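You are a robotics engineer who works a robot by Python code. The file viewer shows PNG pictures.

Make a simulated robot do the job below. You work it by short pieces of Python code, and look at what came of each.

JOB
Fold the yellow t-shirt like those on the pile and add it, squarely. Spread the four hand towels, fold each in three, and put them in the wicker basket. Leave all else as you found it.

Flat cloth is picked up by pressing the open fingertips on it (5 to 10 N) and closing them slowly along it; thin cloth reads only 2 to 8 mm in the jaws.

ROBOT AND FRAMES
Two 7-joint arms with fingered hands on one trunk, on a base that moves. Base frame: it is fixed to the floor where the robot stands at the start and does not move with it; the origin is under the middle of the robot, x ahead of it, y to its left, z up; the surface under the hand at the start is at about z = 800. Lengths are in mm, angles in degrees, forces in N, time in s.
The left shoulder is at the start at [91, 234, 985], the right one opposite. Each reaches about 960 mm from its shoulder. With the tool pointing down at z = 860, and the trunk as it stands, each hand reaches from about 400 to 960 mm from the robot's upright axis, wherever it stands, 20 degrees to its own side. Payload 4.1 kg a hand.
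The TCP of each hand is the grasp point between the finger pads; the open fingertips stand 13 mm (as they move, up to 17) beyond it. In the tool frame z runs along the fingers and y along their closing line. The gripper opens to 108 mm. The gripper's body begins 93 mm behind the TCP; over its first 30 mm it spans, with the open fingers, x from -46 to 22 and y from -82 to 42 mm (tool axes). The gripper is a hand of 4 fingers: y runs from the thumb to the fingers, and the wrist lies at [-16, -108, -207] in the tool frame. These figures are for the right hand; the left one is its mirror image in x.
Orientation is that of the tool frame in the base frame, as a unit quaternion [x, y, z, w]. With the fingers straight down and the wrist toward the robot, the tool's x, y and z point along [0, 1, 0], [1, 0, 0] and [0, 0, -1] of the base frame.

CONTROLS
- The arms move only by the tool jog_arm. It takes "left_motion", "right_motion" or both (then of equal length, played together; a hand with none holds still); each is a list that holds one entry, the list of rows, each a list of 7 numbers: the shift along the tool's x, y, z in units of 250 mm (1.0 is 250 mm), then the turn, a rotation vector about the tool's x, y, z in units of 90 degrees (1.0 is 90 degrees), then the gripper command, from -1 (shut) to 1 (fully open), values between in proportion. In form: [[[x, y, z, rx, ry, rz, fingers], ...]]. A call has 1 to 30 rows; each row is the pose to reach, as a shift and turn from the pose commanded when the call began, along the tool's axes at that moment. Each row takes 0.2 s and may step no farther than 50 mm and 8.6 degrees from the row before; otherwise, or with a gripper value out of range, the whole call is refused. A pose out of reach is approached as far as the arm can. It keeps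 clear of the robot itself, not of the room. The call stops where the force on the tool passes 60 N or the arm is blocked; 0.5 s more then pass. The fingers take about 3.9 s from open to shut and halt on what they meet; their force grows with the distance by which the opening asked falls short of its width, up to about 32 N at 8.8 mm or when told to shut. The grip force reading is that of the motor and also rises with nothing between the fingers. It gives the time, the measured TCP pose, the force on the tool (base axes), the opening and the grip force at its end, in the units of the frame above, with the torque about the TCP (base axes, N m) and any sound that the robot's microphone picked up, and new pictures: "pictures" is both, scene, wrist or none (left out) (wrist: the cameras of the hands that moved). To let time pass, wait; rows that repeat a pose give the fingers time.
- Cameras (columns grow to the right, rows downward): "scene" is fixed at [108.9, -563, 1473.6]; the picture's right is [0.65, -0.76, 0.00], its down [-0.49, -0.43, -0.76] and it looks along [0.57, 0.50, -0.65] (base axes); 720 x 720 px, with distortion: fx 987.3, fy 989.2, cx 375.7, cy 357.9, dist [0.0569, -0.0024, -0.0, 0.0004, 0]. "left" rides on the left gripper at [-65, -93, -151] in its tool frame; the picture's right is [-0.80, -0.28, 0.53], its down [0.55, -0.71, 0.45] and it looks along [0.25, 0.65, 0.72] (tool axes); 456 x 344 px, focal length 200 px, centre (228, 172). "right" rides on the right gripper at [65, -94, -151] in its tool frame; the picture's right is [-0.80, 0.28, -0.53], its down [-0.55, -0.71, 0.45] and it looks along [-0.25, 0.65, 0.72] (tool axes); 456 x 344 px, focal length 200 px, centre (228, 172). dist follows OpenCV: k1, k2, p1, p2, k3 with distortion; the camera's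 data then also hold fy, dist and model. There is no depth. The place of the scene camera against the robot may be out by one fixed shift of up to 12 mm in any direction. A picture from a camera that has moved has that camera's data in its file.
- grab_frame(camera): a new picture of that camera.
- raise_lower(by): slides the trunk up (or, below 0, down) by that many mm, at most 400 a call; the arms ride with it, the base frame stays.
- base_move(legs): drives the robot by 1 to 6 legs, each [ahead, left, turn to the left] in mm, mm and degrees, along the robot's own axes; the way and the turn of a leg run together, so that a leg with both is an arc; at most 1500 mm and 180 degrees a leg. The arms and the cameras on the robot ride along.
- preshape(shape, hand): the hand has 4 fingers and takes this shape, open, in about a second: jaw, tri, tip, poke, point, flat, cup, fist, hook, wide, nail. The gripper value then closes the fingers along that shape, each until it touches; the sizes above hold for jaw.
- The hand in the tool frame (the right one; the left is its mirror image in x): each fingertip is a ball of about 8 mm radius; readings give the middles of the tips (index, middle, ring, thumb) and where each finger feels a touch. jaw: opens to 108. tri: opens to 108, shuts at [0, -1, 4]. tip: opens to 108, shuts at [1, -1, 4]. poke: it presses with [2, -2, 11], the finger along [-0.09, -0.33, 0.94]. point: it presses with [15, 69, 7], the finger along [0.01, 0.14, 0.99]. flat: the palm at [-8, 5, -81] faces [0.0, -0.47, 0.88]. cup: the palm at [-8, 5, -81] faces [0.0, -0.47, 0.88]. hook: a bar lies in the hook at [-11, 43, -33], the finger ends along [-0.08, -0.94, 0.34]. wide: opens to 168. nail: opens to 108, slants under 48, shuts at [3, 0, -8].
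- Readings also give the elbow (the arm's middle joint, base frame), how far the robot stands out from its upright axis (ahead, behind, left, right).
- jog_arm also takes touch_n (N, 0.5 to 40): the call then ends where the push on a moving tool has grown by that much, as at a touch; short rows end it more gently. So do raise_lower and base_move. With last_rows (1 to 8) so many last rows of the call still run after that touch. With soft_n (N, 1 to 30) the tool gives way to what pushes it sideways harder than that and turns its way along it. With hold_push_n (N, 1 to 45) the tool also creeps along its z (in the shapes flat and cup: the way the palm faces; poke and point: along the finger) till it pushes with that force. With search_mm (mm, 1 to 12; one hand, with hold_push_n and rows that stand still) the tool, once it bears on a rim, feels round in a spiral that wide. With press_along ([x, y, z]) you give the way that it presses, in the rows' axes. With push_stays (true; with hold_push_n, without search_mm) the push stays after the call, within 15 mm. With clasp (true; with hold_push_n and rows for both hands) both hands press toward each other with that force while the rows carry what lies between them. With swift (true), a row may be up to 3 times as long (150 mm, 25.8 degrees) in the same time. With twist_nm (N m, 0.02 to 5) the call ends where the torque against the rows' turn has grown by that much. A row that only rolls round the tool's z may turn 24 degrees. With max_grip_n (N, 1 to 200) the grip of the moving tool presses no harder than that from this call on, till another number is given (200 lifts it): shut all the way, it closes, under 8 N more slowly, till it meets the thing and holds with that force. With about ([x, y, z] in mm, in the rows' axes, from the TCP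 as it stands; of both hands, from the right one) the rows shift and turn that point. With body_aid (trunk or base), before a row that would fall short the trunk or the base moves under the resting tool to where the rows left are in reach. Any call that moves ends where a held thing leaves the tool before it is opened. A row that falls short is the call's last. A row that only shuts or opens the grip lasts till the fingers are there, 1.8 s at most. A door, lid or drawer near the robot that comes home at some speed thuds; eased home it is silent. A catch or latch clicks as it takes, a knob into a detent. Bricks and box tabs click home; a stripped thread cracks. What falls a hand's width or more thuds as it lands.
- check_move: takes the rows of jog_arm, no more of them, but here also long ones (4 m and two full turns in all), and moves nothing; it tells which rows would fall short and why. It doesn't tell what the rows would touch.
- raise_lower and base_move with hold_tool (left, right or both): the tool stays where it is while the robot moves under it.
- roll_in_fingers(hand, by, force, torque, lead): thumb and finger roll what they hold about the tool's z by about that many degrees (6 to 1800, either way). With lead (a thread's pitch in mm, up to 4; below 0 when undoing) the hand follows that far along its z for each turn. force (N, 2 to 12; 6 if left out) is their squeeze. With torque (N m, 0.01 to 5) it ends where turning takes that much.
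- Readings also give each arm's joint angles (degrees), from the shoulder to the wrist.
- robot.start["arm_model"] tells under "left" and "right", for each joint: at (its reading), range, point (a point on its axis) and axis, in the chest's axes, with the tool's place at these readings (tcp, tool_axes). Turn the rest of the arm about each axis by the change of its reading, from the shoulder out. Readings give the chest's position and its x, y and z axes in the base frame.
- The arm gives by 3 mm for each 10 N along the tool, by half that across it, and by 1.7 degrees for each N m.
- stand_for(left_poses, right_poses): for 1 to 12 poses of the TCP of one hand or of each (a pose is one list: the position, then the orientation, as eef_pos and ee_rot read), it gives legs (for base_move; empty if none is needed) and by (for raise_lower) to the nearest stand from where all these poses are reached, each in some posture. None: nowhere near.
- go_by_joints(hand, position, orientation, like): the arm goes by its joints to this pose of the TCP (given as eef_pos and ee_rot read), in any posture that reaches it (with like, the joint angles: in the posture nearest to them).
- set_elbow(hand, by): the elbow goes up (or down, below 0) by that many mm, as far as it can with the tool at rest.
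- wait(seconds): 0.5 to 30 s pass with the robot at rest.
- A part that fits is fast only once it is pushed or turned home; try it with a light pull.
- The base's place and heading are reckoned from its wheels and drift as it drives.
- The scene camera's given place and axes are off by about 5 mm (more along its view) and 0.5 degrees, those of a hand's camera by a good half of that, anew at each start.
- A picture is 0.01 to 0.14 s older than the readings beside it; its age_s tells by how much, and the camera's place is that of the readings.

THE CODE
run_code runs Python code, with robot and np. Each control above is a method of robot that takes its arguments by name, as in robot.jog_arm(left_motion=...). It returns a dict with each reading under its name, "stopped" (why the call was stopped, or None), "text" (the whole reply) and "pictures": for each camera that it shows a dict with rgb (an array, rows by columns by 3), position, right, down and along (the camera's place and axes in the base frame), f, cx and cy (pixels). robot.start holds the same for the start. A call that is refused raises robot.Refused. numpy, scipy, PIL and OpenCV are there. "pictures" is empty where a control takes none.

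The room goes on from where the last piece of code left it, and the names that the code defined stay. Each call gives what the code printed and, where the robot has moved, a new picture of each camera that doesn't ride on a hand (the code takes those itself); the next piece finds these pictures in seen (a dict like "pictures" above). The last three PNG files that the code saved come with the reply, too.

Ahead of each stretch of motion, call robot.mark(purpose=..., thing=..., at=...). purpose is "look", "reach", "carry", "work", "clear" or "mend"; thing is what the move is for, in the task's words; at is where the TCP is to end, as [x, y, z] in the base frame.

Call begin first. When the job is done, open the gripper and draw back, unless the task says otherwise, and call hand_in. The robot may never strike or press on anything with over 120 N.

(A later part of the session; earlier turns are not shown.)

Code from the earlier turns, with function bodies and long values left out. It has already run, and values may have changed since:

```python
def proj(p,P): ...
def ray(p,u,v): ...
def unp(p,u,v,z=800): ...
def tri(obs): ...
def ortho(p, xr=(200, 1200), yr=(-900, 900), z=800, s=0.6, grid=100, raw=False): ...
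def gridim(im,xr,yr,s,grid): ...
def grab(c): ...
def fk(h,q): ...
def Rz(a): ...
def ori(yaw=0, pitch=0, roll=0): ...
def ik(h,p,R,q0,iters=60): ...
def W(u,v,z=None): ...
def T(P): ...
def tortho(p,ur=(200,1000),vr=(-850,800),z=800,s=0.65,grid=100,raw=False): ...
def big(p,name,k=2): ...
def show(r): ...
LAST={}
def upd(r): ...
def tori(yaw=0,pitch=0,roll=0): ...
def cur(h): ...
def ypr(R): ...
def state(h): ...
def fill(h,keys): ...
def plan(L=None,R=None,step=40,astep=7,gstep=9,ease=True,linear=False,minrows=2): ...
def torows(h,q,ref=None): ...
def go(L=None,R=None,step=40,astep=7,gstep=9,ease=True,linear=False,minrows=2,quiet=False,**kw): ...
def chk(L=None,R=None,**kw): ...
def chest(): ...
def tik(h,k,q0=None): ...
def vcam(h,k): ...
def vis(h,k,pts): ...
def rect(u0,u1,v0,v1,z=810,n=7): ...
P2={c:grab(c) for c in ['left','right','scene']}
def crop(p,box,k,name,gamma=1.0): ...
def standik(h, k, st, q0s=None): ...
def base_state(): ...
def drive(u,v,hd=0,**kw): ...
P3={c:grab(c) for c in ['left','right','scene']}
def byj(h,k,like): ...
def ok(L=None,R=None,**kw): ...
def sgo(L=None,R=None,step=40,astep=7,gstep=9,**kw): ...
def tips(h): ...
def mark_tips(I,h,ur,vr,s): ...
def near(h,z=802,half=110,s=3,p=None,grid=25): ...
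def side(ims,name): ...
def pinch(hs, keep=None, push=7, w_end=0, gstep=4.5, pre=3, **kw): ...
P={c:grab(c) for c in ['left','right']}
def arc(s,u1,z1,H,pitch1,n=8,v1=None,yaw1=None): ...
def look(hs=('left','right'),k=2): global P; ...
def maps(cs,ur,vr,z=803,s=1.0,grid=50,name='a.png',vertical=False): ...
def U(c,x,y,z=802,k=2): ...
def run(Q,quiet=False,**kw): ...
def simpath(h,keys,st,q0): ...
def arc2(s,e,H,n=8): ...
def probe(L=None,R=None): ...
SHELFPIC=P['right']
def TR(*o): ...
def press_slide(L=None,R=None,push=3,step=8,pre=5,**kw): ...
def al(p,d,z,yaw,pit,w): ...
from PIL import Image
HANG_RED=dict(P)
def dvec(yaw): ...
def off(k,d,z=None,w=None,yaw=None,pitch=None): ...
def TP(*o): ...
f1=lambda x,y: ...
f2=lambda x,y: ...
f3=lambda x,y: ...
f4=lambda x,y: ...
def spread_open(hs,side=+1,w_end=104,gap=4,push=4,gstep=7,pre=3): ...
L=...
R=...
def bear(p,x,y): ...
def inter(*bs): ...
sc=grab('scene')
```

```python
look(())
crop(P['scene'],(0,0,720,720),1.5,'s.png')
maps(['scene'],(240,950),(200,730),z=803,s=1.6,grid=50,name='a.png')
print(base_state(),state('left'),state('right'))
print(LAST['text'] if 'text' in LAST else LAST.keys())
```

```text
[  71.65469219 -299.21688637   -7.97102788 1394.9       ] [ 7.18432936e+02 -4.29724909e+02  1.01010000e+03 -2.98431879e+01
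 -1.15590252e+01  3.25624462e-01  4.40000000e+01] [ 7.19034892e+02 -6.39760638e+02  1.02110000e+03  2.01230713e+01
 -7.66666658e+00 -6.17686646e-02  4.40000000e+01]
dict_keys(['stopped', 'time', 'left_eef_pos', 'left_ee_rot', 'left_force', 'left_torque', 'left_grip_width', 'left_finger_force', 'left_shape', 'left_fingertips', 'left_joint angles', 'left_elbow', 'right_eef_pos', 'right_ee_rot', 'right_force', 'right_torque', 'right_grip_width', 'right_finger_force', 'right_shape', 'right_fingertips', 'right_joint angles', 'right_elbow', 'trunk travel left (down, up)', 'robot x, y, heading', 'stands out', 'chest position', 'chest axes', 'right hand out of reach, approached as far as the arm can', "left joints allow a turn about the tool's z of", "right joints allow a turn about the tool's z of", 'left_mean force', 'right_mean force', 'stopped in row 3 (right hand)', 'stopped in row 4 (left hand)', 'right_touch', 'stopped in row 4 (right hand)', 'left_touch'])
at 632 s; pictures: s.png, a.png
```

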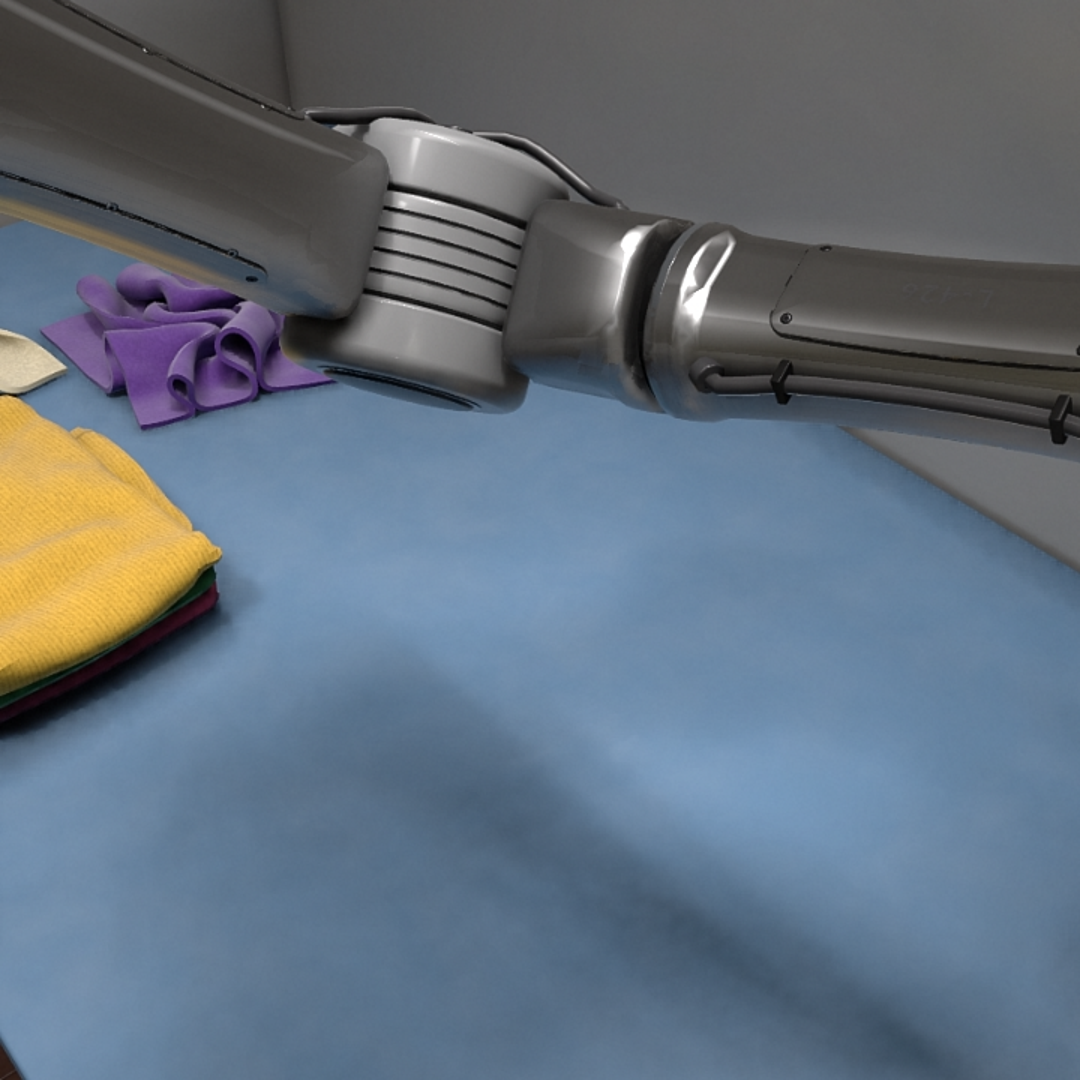

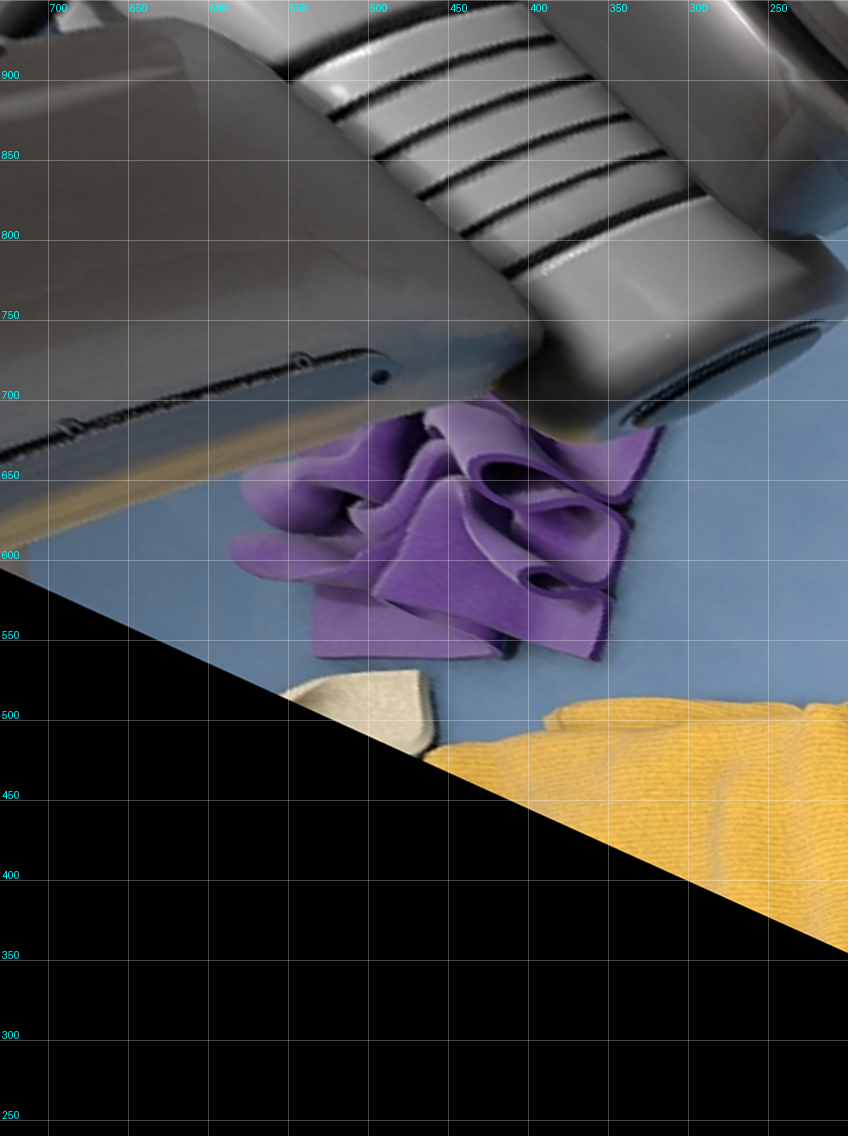

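```python
qL=LAST['left_joint angles']; qR=LAST['right_joint angles']
for st in [(30,-30,25,1395),(20,40,12,1395),(20,20,20,1395)]:
    print(st)
    simpath('left',[[600,330,1010,0,0,0],[545,500,930,-5,0,0],[565,515,817,-5,2,0],[620,530,1000,-5,0,0],[740,530,1200,0,0,0]],st,qL)
    simpath('right',[[620,120,1010,30,0,0],[545,330,930,35,0,0],[562,378,817,35,2,0],[620,330,1000,25,0,0],[770,310,1200,15,0,0]],st,qR)
p0=robot.start['pictures']['scene']
crop(p0,(0,130,300,330),4,'s.png',0.8)
```

```text
(30, -30, 25, 1395)
   left [ 600  330 1010    0    0    0] [ 38  29 -47 101  28 -71  35] 0 [ 176.  454. 1147.]
   left [545 500 930  -5   0   0] [ 32  43 -44  89  47 -50  11] 0 [  98.  514. 1170.]
   left [565 515 817  -5   2   0] [ 34  34 -48  65  52 -34  -2] 0 [ 138.  471. 1140.]
   left [ 620  530 1000   -5    0    0] [ 46  41 -45  77  57 -53   5] 0 [ 173.  516. 1219.]
   left [ 740  530 1200    0    0    0] [ 73  32 -44  52  64 -65   3] 0 [ 302.  467. 1350.]
   right [ 620  120 1010   30    0    0] [  73   49 -105  117   23  -62  107] 0 [ 590. -250. 1363.]
   right [545 330 930  35   0   0] [  72   15 -104   86   29  -61  105] 0 [ 537.  -47. 1280.]
   right [562 378 817  35   2   0] [  62   -2 -110   50   27  -44  102] 0 [ 451.    9. 1198.]
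   right [ 620  330 1000   25    0    0] [ 78  19 -99  84  39 -65 103] 0 [ 553.  -51. 1324.]
   right [ 770  310 1200   15    0    0] [ 92  26 -90  71  62 -68  84] 0 [ 568.  -60. 1442.]
(20, 40, 12, 1395)
   left [ 600  330 1010    0    0    0] [ 30  36 -43 111  22 -77  46] 0 [ 210.  518. 1133.]
   left [545 500 930  -5   0   0] [ 17  52 -37 104  35 -51  28] 0 [ 105.  594. 1168.]
   left [565 515 817  -5   2   0] [ 18  43 -41  82  33 -35  20] 0 [ 127.  550. 1125.]
   left [ 620  530 1000   -5    0    0] [ 31  54 -38  96  47 -54  23] 0 [ 174.  603. 1211.]
   left [ 740  530 1200    0    0    0] [ 58  49 -38  80  58 -71  21] 0 [ 302.  572. 1314.]
   right [ 620  120 1010   30    0    0] [  76   43 -105  113   24  -55   98] 0 [ 529. -257. 1361.]
   right [545 330 930  35   0   0] [  73   10 -105   86   28  -58   99] 0 [ 499.  -55. 1275.]
   right [562 378 817  35   2   0] [  62   -7 -111   50   24  -41   97] 0 [ 419.   11. 1194.]
   right [ 620  330 1000   25    0    0] [ 79  12 -99  83  38 -61  97] 0 [ 512.  -53. 1320.]
   right [ 770  310 1200   15    0    0] [ 95  16 -89  66  64 -64  76] 0 [ 521.  -42. 1438.]
(20, 20, 20, 1395)
   left [ 600  330 1010    0    0    0] [ 36  30 -47 104  24 -75  41] 0 [ 194.  490. 1137.]
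   left [545 500 930  -5   0   0] [ 27  46 -43  96  39 -52  21] 0 [ 100.  562. 1161.]
   left [565 515 817  -5   2   0] [ 28  36 -46  74  40 -35  11] 0 [ 127.  519. 1126.]
   left [ 620  530 1000   -5    0    0] [ 40  45 -43  87  50 -55  15] 0 [ 171.  567. 1208.]
   left [ 740  530 1200    0    0    0] [ 67  38 -43  67  59 -68  14] 0 [ 298.  529. 1328.]
   right [ 620  120 1010   30    0    0] [  73   50 -106  117   22  -58  103] 0 [ 558. -254. 1365.]
   right [545 330 930  35   0   0] [  72   16 -105   90   26  -60  103] 0 [ 526.  -50. 1278.]
   right [562 378 817  35   2   0] [  62    1 -109   56   22  -45  102] 0 [ 452.    9. 1197.]
   right [ 620  330 1000   25    0    0] [ 77  19 -99  87  37 -64 101] 0 [ 541.  -51. 1324.]
   right [ 770  310 1200   15    0    0] [ 93  26 -90  73  62 -66  82] 0 [ 552.  -54. 1444.]
at 632 s; pictures: s.png
```

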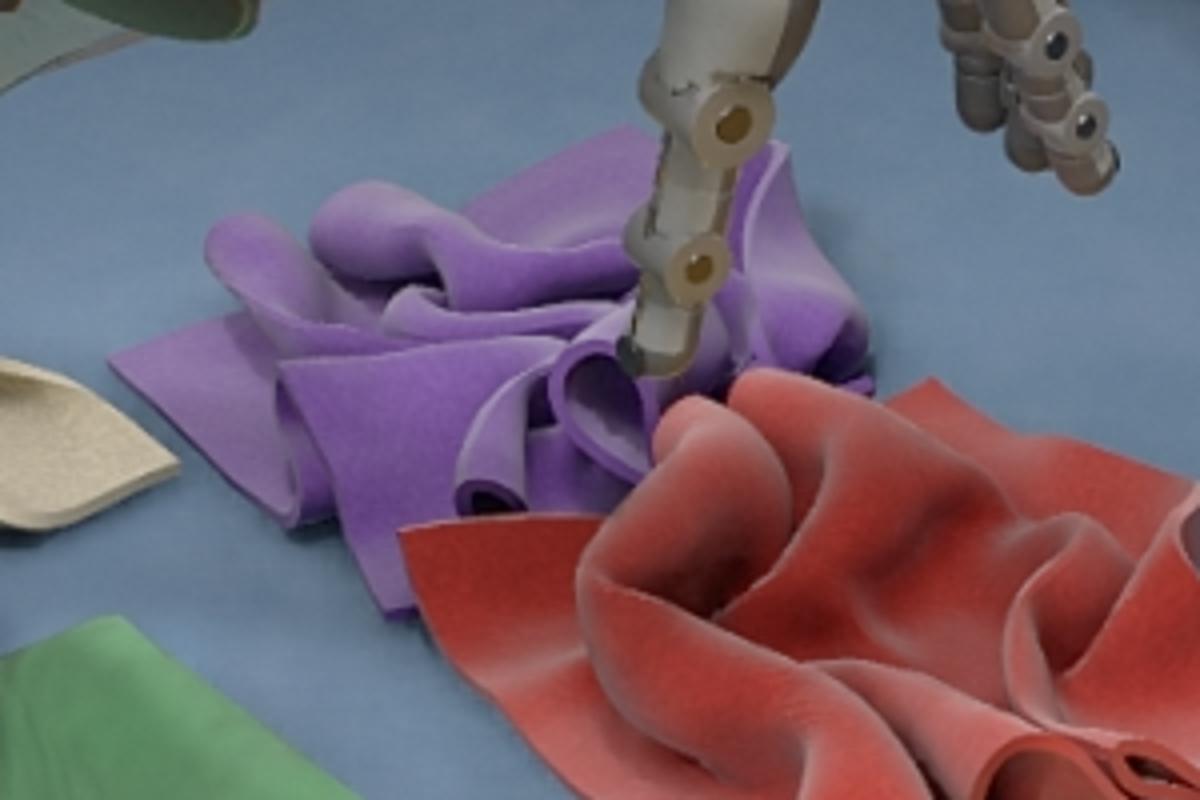

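```python
print([ (j['range']) for j in robot.start['arm_model']['right']['joints']] if 'joints' in robot.start['arm_model']['right'] else robot.start['arm_model']['right'])
robot.mark(purpose='reach',thing='purple hand towel',at=[float(x) for x in W(560,378,817)])
r=drive(20,20,20)
print(state('left').round(),state('right').round(),T(LAST['left_elbow']).round(),T(LAST['right_elbow']).round())
look()
maps(['left','scene'],(240,850),(250,730),z=803,s=1.5,grid=50,name='a.png')
```

```text
{'at': [17.72, 94.2, 23.64, 124.31, 93.15, -92.09, 40.52], 'range': [[-66.0, 170.0], [-23.0, 147.0], [-147.0, 147.0], [2.0, 144.0], [-164.0, 164.0], [-115.0, 115.0], [-172.0, 172.0]], 'point': [[66.6, -164.2, 0.8], [73.2, -237.5, 1.9], [81.0, -351.7, 11.7], [123.0, -614.7, 55.0], [199.6, -570.2, 120.5], [363.9, -474.1, 256.3], [397.3, -474.2, 212.6]], 'axis': [[-0.001, -0.9549, 0.2969], [-0.9515, -0.0904, -0.2941], [0.0681, -0.994, 0.0851], [-0.6563, 0.0196, 0.7542], [0.5823, 0.6489, 0.4898], [0.5152, -0.7606, 0.3951], [0.6073, -0.0014, -0.7945]], 'slides': [False, False, False, False, False, False, False], 'tcp': [473.6, -458.2, 50.0], 'tool_axes': [[0.0014, 1.0, -0.0007], [1.0, -0.0014, 0.0069], [0.0069, -0.0007, -1.0]]}
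t 634.7 stopped None
  left uvz [ 648.9  208.2 1010.1] F [1.0, -2.0, 0.8] w 42.6 gf 0.0 q [ 49  14 -52  88  31 -84  42] elb [ 292.  392. 1165.]
  right uvz [ 749.5   24.1 1020.3] F [-0.3, -0.8, -0.5] w 42.3 gf 0.1 q [  90   56 -126   99   53  -18   64] elb [ 559. -265. 1465.]
base [  21.7   12.7   20.6 1394.8]
[ 6.49e+02  2.08e+02  1.01e+03 -1.00e+00 -1.20e+01  0.00e+00  4.40e+01] [ 749.   24. 1020.   49.   -8.   -0.   44.] [ 292.  392. 1165.] [ 559. -265. 1465.]
at 635 s; pictures: scene, l.png, r.png, a.png
```

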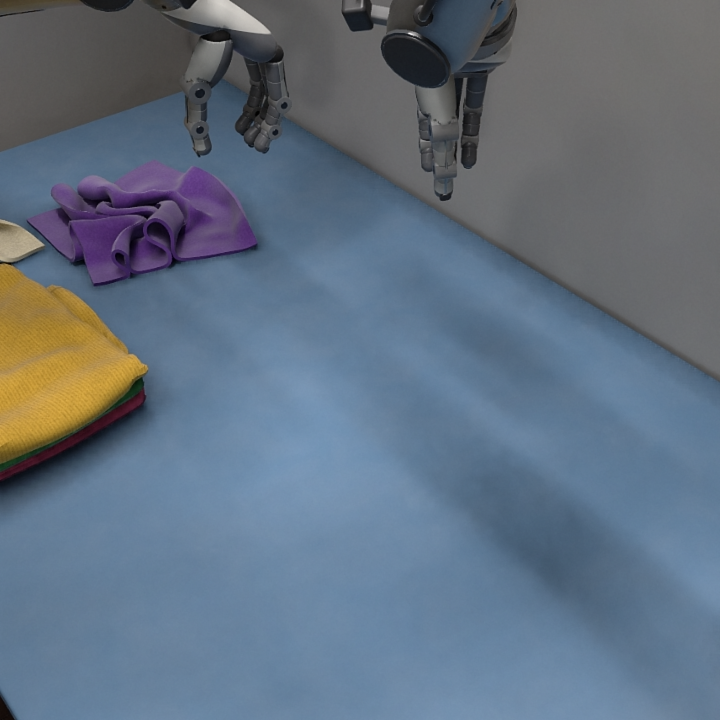

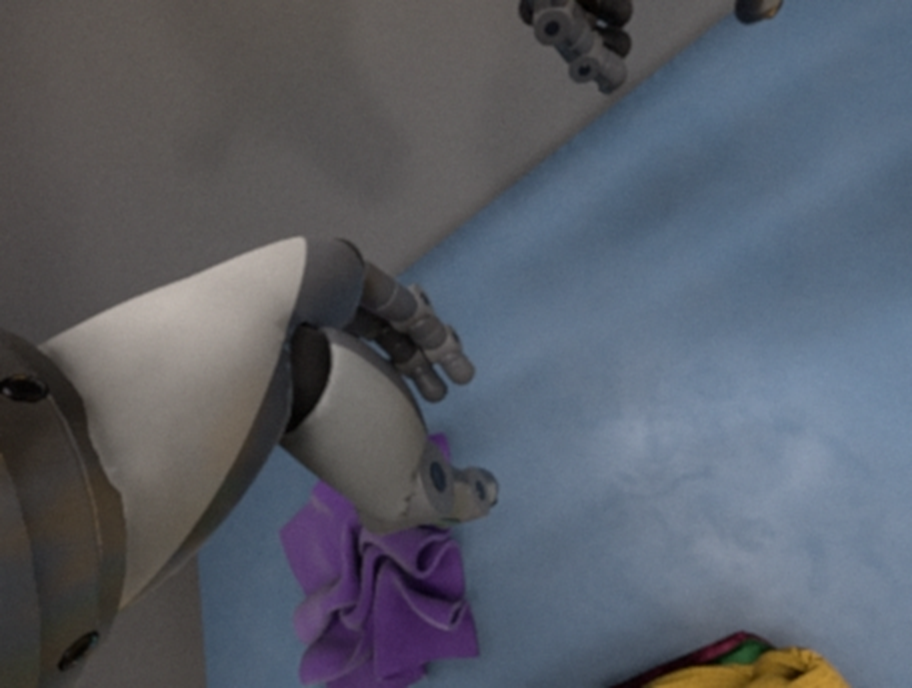

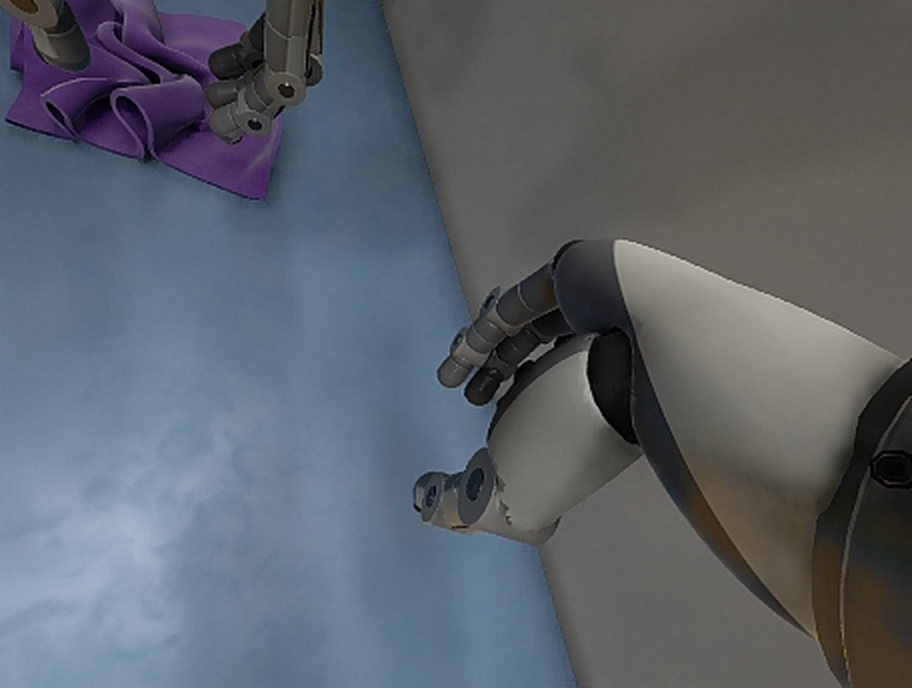

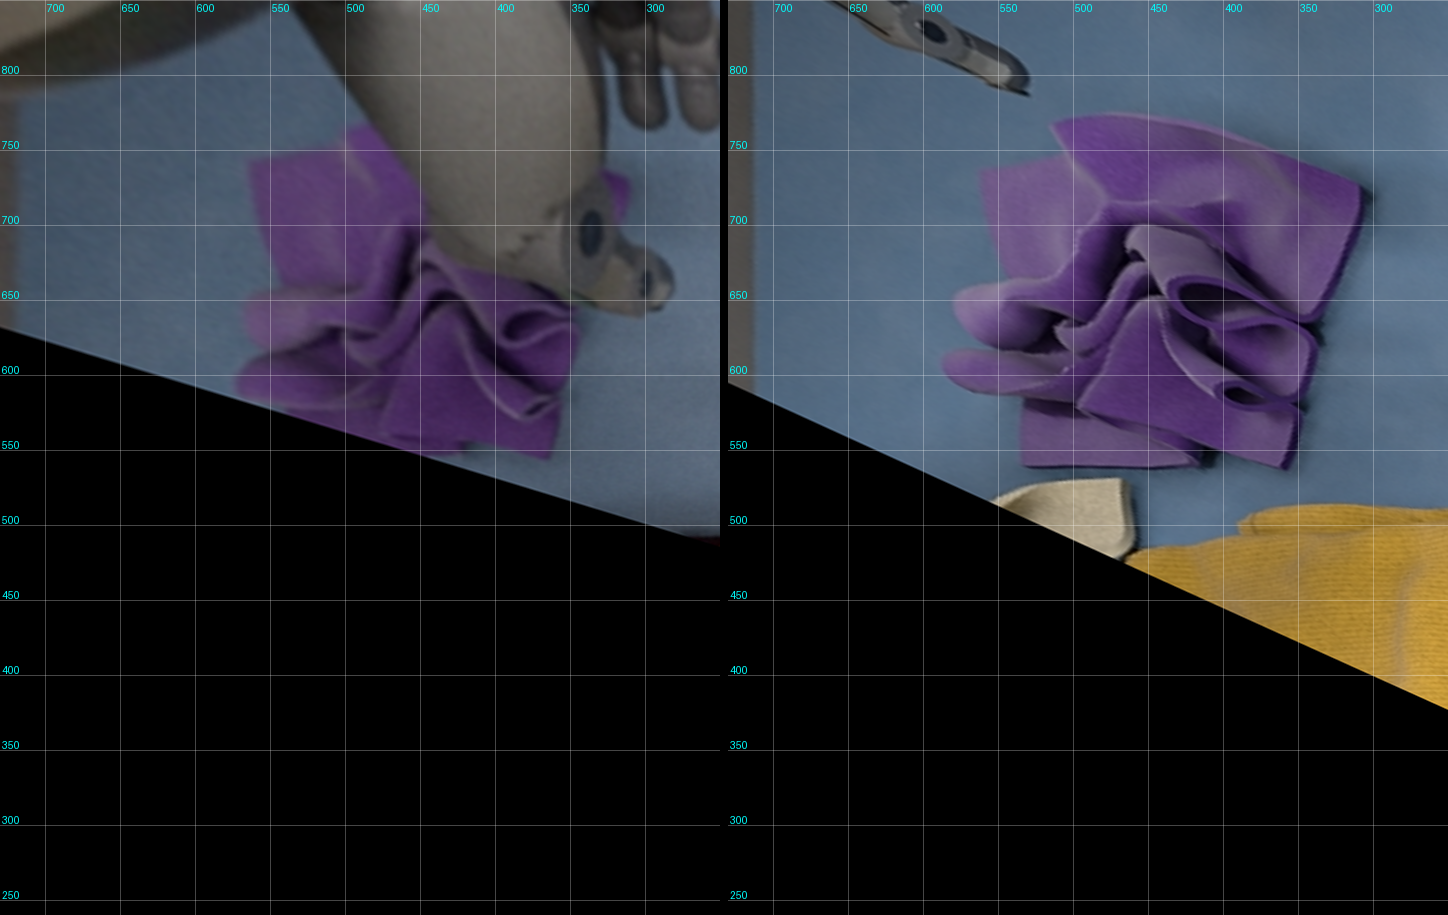

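```python
print(LAST['trunk travel left (down, up)'])
qL=LAST['left_joint angles']; qR=LAST['right_joint angles']
for st in [(72,-299,-8,1395),(10,-270,-8,1395),(30,-270,-8,1480)]:
    print(st)
    simpath('left',[[740,-85,1210,0,10,0],[600,-85,1210,-10,20,0],[480,-85,1200,-20,25,0],[520,-85,1110,-10,20,0],[660,-85,960,0,10,0],[820,-85,827,0,2,0]],st,[67,38,-43,67,59,-68,14])
    simpath('right',[[740,-306,1210,0,10,0],[600,-306,1210,10,20,0],[480,-306,1200,20,25,0],[520,-306,1110,10,20,0],[660,-306,960,0,10,0],[820,-306,827,0,2,0]],st,[93,26,-90,73,62,-66,82])
```

```text
[-902.0, 38.0]
(72, -299, -8, 1395)
   left [ 740  -85 1210    0   10    0] [ 37  60 -34 128  32 -88  66] 0 [ 427.  198. 1268.]
   left [ 600  -85 1210  -10   20    0] [  36  -20   23  141  -20 -112  -30] 38 [ 375. -243. 1110.]
   left [ 480  -85 1200  -20   25    0] [  21  -20   -4  141  -40 -112  -25] 144 [ 303. -233. 1069.]
   left [ 520  -85 1110  -10   20    0] [ -2 -20  -5 141 -26 -86 -14] 77 [ 178. -206. 1036.]
   left [660 -85 960   0  10   0] [ 35  66 -80 120  -4 -64 103] 0 [ 393.  222. 1263.]
   left [820 -85 827   0   2   0] [ 45  44 -85  70  15 -36  91] 0 [ 470.  103. 1206.]
   right [ 740 -306 1210    0   10    0] [ 94  31 -93 107  43 -73 102] 0 [ 499. -643. 1460.]
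   right [ 600 -306 1210   10   20    0] [ 91  36 -98 136  21 -87 114] 0 [ 489. -678. 1445.]
   right [ 480 -306 1200   20   25    0] [  2 -20 -56 141 -33 -96   3] 10 [ 160. -394. 1046.]
   right [ 520 -306 1110   10   20    0] [ -4 -16 -51 129 -35 -82  12] 0 [ 122. -416. 1034.]
   right [ 660 -306  960    0   10    0] [  9 -20 -31  90 -32 -66  27] 0 [ 209. -409. 1050.]
   right [ 820 -306  827    0    2    0] [ 56 -14 -69  13  17 -30  64] 2 [ 413. -417. 1182.]
(10, -270, -8, 1395)
   left [ 740  -85 1210    0   10    0] [ 45  54 -38 116  31 -86  62] 0 [ 407.  183. 1266.]
   left [ 600  -85 1210  -10   20    0] [  22   11   -3  141    5 -105   13] 0 [ 300.   -5. 1059.]
   left [ 480  -85 1200  -20   25    0] [  27  -20    8  141  -21 -112  -26] 94 [ 272. -207. 1083.]
   left [ 520  -85 1110  -10   20    0] [  6 -20   4 141 -13 -90 -18] 28 [ 163. -180. 1040.]
   left [660 -85 960   0  10   0] [ 14 -17  15 106 -15 -67  -8] 0 [ 212. -166. 1044.]
   left [820 -85 827   0   2   0] [ 40  -1  21  42 -14 -40   7] 0 [ 382. -104. 1119.]
   right [ 740 -306 1210    0   10    0] [ 93  31 -92  97  44 -66  94] 0 [ 436. -619. 1453.]
   right [ 600 -306 1210   10   20    0] [ 88  41 -96 128  21 -77 107] 0 [ 412. -684. 1439.]
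   right [ 480 -306 1200   20   25    0] [ 125   28 -144  141   -6  -69  159] 15 [ 389. -543. 1634.]
   right [ 520 -306 1110   10   20    0] [ 117   17 -143  133    8  -74  163] 0 [ 425. -497. 1565.]
   right [ 660 -306  960    0   10    0] [ 100    9 -144   93   21  -47  156] 0 [ 452. -483. 1438.]
   right [ 820 -306  827    0    2    0] [  64  -11 -144   14   81  -17   80] 35 [ 369. -416. 1192.]
(30, -270, -8, 1480)
   left [ 740  -85 1210    0   10    0] [ 36  51 -41 116  21 -80  64] 0 [ 393.  186. 1301.]
   left [ 600  -85 1210  -10   20    0] [ 15  59 -40 140   2 -75  68] 0 [ 285.  253. 1283.]
   left [ 480  -85 1200  -20   25    0] [  78   83 -144  141  -52  -66  135] 25 [ 366.  269. 1537.]
   left [ 520  -85 1110  -10   20    0] [  74   65 -141  136  -29  -81  138] 0 [ 444.  203. 1481.]
   left [660 -85 960   0  10   0] [  69   50 -132  100   -7  -56  146] 0 [ 487.  126. 1419.]
   left [820 -85 827   0   2   0] [  53   20 -139   21   18   -3  139] 0 [ 451.  -18. 1252.]
   right [ 740 -306 1210    0   10    0] [ 86  29 -97  97  34 -65 101] 0 [ 457. -620. 1486.]
   right [ 600 -306 1210   10   20    0] [  80   37 -103  125    9  -78  111] 0 [ 434. -677. 1462.]
   right [ 480 -306 1200   20   25    0] [  74   37 -113  140  -12  -88  111] 0 [ 418. -694. 1419.]
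   right [ 520 -306 1110   10   20    0] [  68   31 -112  125   -7  -87  116] 0 [ 416. -667. 1368.]
   right [ 660 -306  960    0   10    0] [  64   19 -109   83    8  -60  116] 0 [ 418. -597. 1317.]
   right [ 820 -306  827    0    2    0] [  62   -5 -144   25   44  -15  116] 65 [ 394. -456. 1270.]
at 635 s; pictures: none, as the robot has not moved
```

```python
robot.mark(purpose='reach',thing='purple hand towel, far corners',at=[float(x) for x in W(711,526,817)])
L=[[680,420,975,-6,-5,0,45],[704,528,895,-10,2,0,46]]
R=[[720,215,980,22,-3,0,45],[694,346,895,-2,2,0,46]]
if ok(L,R,step=45):
    go(L,R,step=45)
    look()
    side([near('left',half=120,s=3,p=P['left']),near('right',half=120,s=3,p=P['right'])],'a.png')
```

```text
t 637.9 stopped None
  left uvz [704.6 528.3 894.7] F [1.0, -0.5, 0.2] w 45.1 gf 0.1 q [ 50  25 -42  45  63 -41 -18] elb [ 273.  465. 1198.]
  right uvz [694.9 346.4 895.3] F [1.0, 0.3, 0.2] w 45.4 gf 0.0 q [  73   -2 -109   43   50  -60  111] elb [ 459.   48. 1255.]
at 638 s; pictures: scene, l.png, r.png, a.png
```

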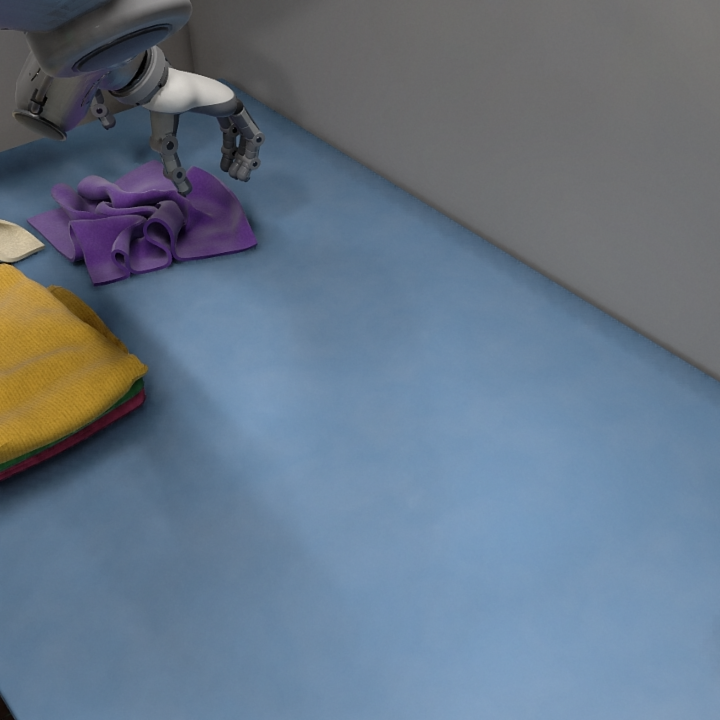

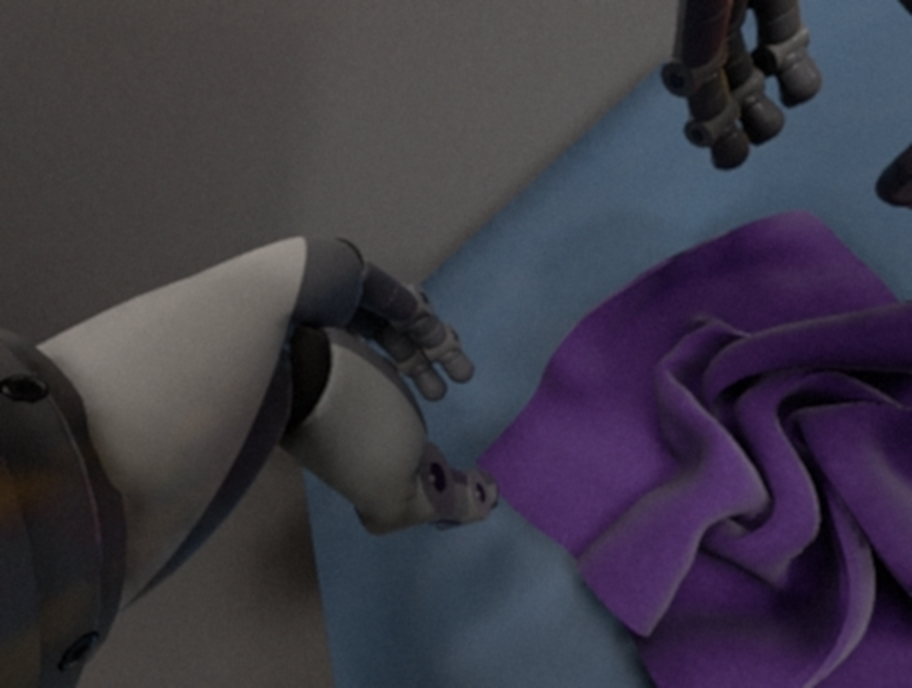

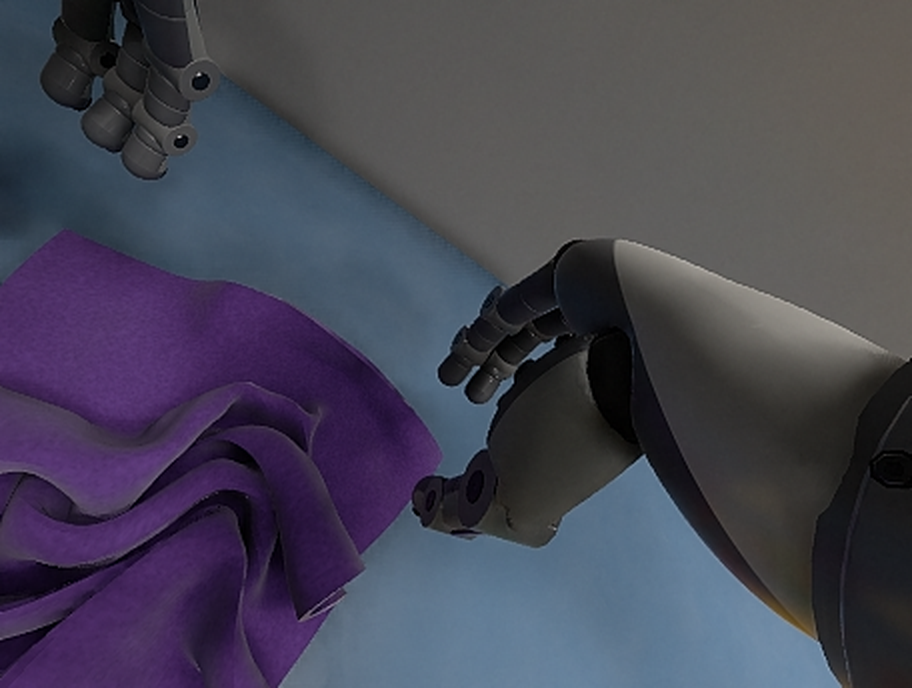

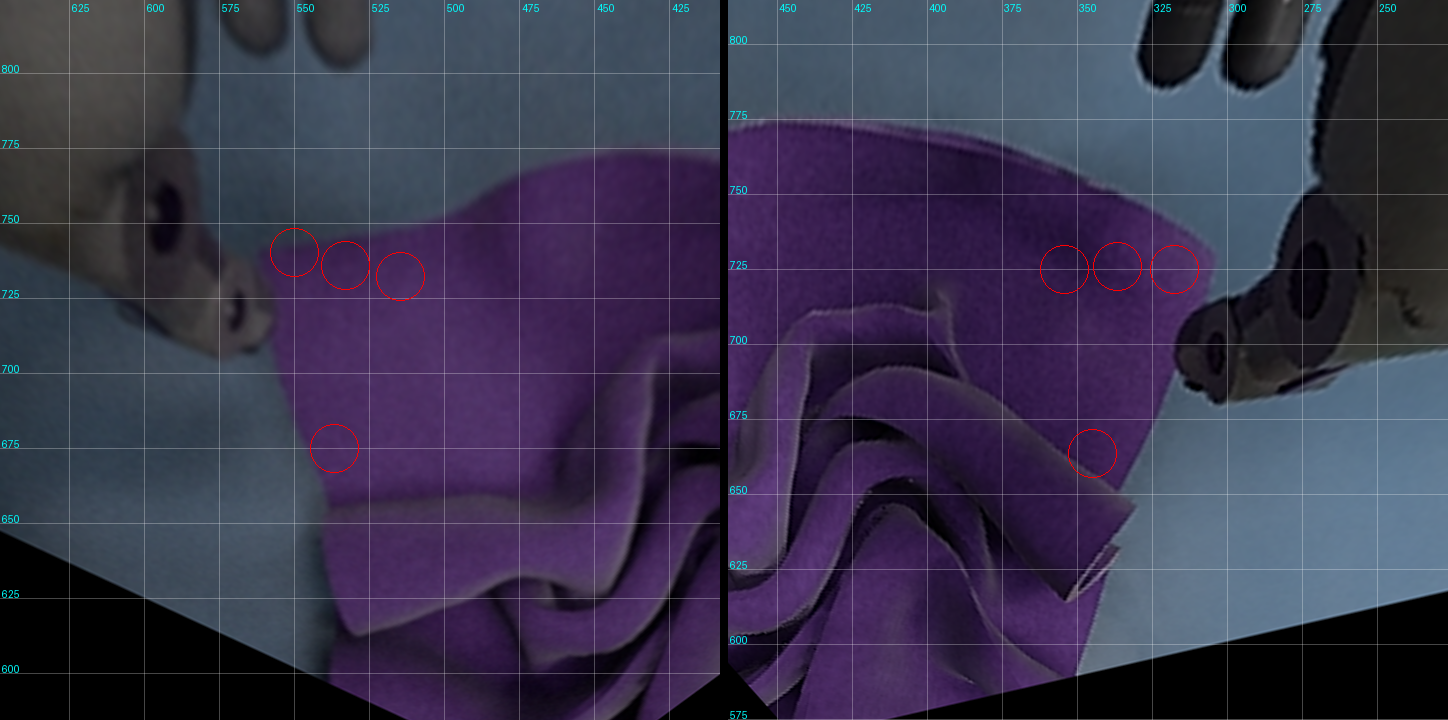

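```python
robot.mark(purpose='reach',thing='purple hand towel, far corners',at=[float(x) for x in W(709,526,812)])
sgo([[709,526,840,-9,2,0,46],[709,526,817,-9,2,0,46]],[[705,343,840,-4,2,0,46],[705,343,817,-4,2,0,46]],step=20)
r=pinch(['left','right'],keep={'left':-0.4,'right':-0.4},push=7.5,max_grip_n=19)
look()
```

```text
CHECK: left hand would fall short: row 3, 4, 5 (row 3: the arm is stretched; short by 16.0 mm and 0.0 degrees; the last pose is in reach with the trunk moved by -50.0 mm; with body_aid the robot looks for a place from which the rows are in reach) right hand would fall short: row 3, 4, 5 (row 3: joint 3 at its end (1 is at the shoulder); short by 19.0 mm and 0.0 degrees; the last pose is in reach with the trunk moved by -50.0 mm; with body_aid 
Traceback (most recent call last):
  File "code178", line 2, in <module>
    sgo([[709,526,840,-9,2,0,46],[709,526,817,-9,2,0,46]],[[705,343,840,-4,2,0,46],[705,343,817,-4,2,0,46]],step=20)
    ~~~^^^^^^^^^^^^^^^^^^^^^^^^^^^^^^^^^^^^^^^^^^^^^^^^^^^^^^^^^^^^^^^^^^^^^^^^^^^^^^^^^^^^^^^^^^^^^^^^^^^^^^^^^^^^^
  File "code13", line 12, in sgo
    assert ok(L,R,step=step,astep=astep,gstep=gstep)
           ~~^^^^^^^^^^^^^^^^^^^^^^^^^^^^^^^^^^^^^^^
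AssertionError
at 638 s; pictures: scene
```

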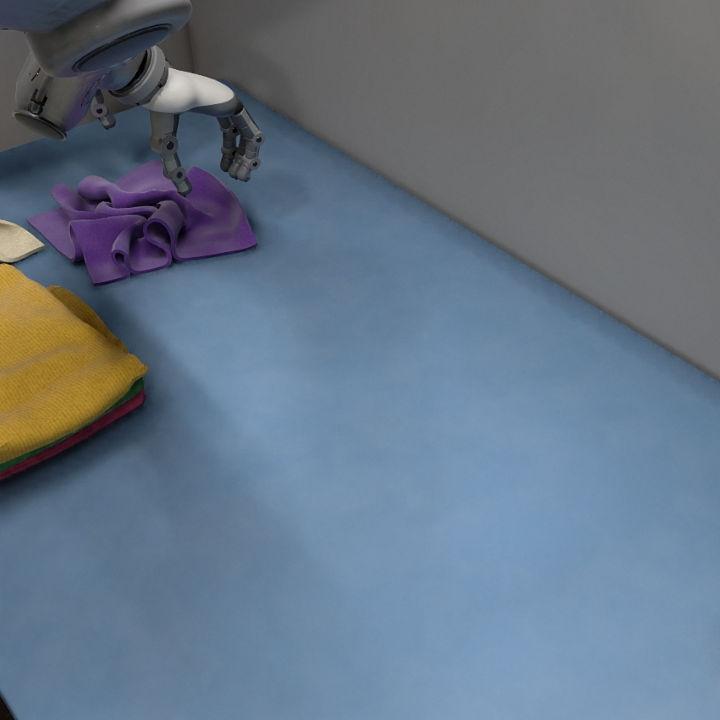

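```python
sgo([[709,526,889,-9,2,0,46]],[[705,343,889,-4,2,0,46]],step=20)
r=upd(robot.raise_lower(by=-71)); show(r)
print(base_state())
assert abs(state('left')[2]-818)<5 and abs(state('right')[2]-818)<5
r=pinch(['left','right'],keep={'left':-0.4,'right':-0.4},push=7.5,max_grip_n=19)
look()
```

```text
t 639.4 stopped None
  left uvz [709.2 525.1 889.3] F [1.2, 0.4, 0.5] w 45.1 gf 0.1 q [ 51  24 -42  42  63 -40 -18] elb [ 282.  455. 1199.]
  right uvz [704.5 343.9 888.5] F [-1.3, 0.9, 0.2] w 45.4 gf 0.3 q [  71   -4 -109   37   51  -58  110] elb [ 447.   55. 1245.]
t 640.8 stopped None
  left uvz [709.5 525.6 819.2] F [0.7, -1.4, 0.0] w 45.1 gf 0.1 q [ 52  24 -44  41  65 -39 -18] elb [ 283.  456. 1131.]
  right uvz [704.4 343.8 818.5] F [0.7, 0.4, 1.5] w 45.6 gf 0.1 q [  72   -5 -110   37   51  -58  110] elb [ 447.   56. 1176.]
[  21.72586738   12.51186183   20.60658836 1324.8       ]
t 646.8 stopped None
  left uvz [702.4 525.4 813.6] F [1.2, -2.3, 8.8] w 9.5 gf 19.3 q [ 50  24 -43  42  64 -38 -18] elb [ 276.  458. 1125.]
  right uvz [696.4 344.  814.8] F [0.8, -0.5, 7.3] w 9.2 gf 19.5 q [  71   -5 -110   38   50  -58  111] elb [ 445.   55. 1172.]
['left_fingertips: [[-7.6, 12.6, 3.4], [9.3, 13.0, 3.3], [27.6, 8.0, -0.1], [-2.3, -3.2, 0.0]]', 'right_fingertips: [[8.5, 12.6, 3.9], [-9.9, 13.0, 3.8], [-28.1, 7.6, 1.6], [1.7, -6.2, 0.7]]']
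at 647 s; pictures: scene, l.png, r.png
```

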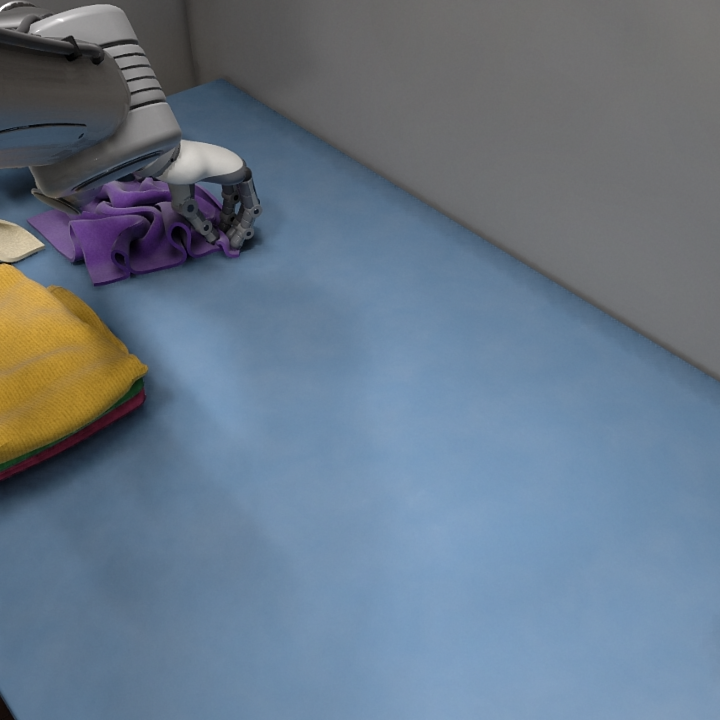

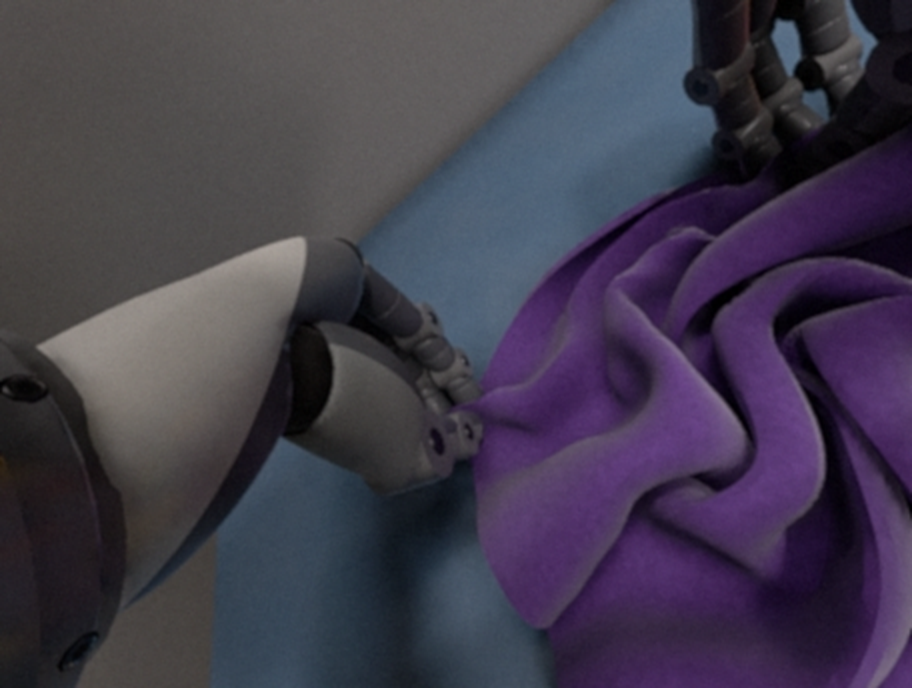

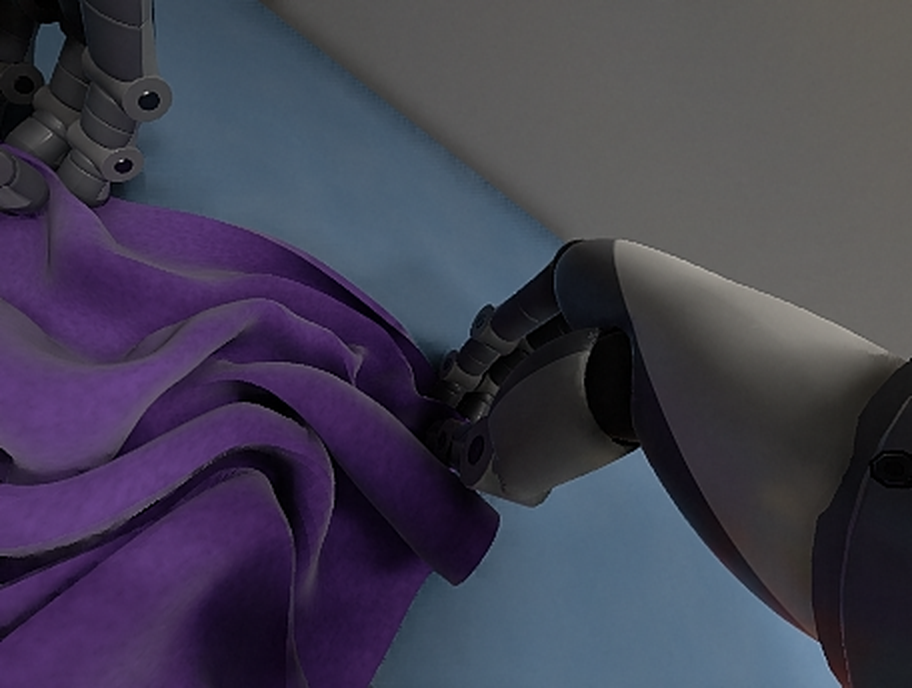

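```python
robot.mark(purpose='carry',thing='purple hand towel, lift to hang open',at=[float(x) for x in W(610,560,1205)])
r=upd(robot.raise_lower(by=70)); show(r)
L=[[680,540,1000,0,2,0,0],[640,552,1120,14,2,0,0],[618,558,1205,26,2,0,0]]
R=[[700,346,1000,6,2,0,0],[703,365,1120,18,2,0,0],[706,382,1205,29,2,0,0]]
simpath('left',L,base_state(),LAST['left_joint angles'])
if ok(L,R,step=35):
    go(L,R,step=35)
look()
```

```text
t 648.3 stopped None
  left uvz [701.1 526.5 877. ] F [-0.3, 0.4, 0.8] w 4.8 gf 19.2 q [ 50  24 -44  42  64 -38 -18] elb [ 275.  459. 1193.]
  right uvz [696.7 344.3 880.9] F [-0.5, 0.8, 0.8] w 9.0 gf 19.0 q [  71   -5 -109   38   50  -58  111] elb [ 445.   54. 1240.]
   left [ 680  540 1000    0    2    0    0] [ 46  36 -41  71  48 -53  13] 0 [ 224.  524. 1205.]
   left [ 640  552 1120   14    2    0    0] [ 46  44 -35  91  41 -72  34] 0 [ 195.  562. 1232.]
   left [ 618  558 1205   26    2    0    0] [ 50  47 -32  98  39 -86  47] 0 [ 202.  573. 1263.]
t 651.8 stopped None
  left uvz [ 616.3  558.3 1210.2] F [-0.5, -2.4, -1.3] w 2.2 gf 18.8 q [ 49  46 -30 100  38 -88  46] elb [ 200.  570. 1259.]
  right uvz [ 705.5  380.5 1210.3] F [0.1, 1.8, 0.4] w 8.7 gf 18.7 q [ 99  22 -94  78  64 -59  81] elb [ 538.  -25. 1472.]
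at 652 s; pictures: scene, l.png, r.png
```

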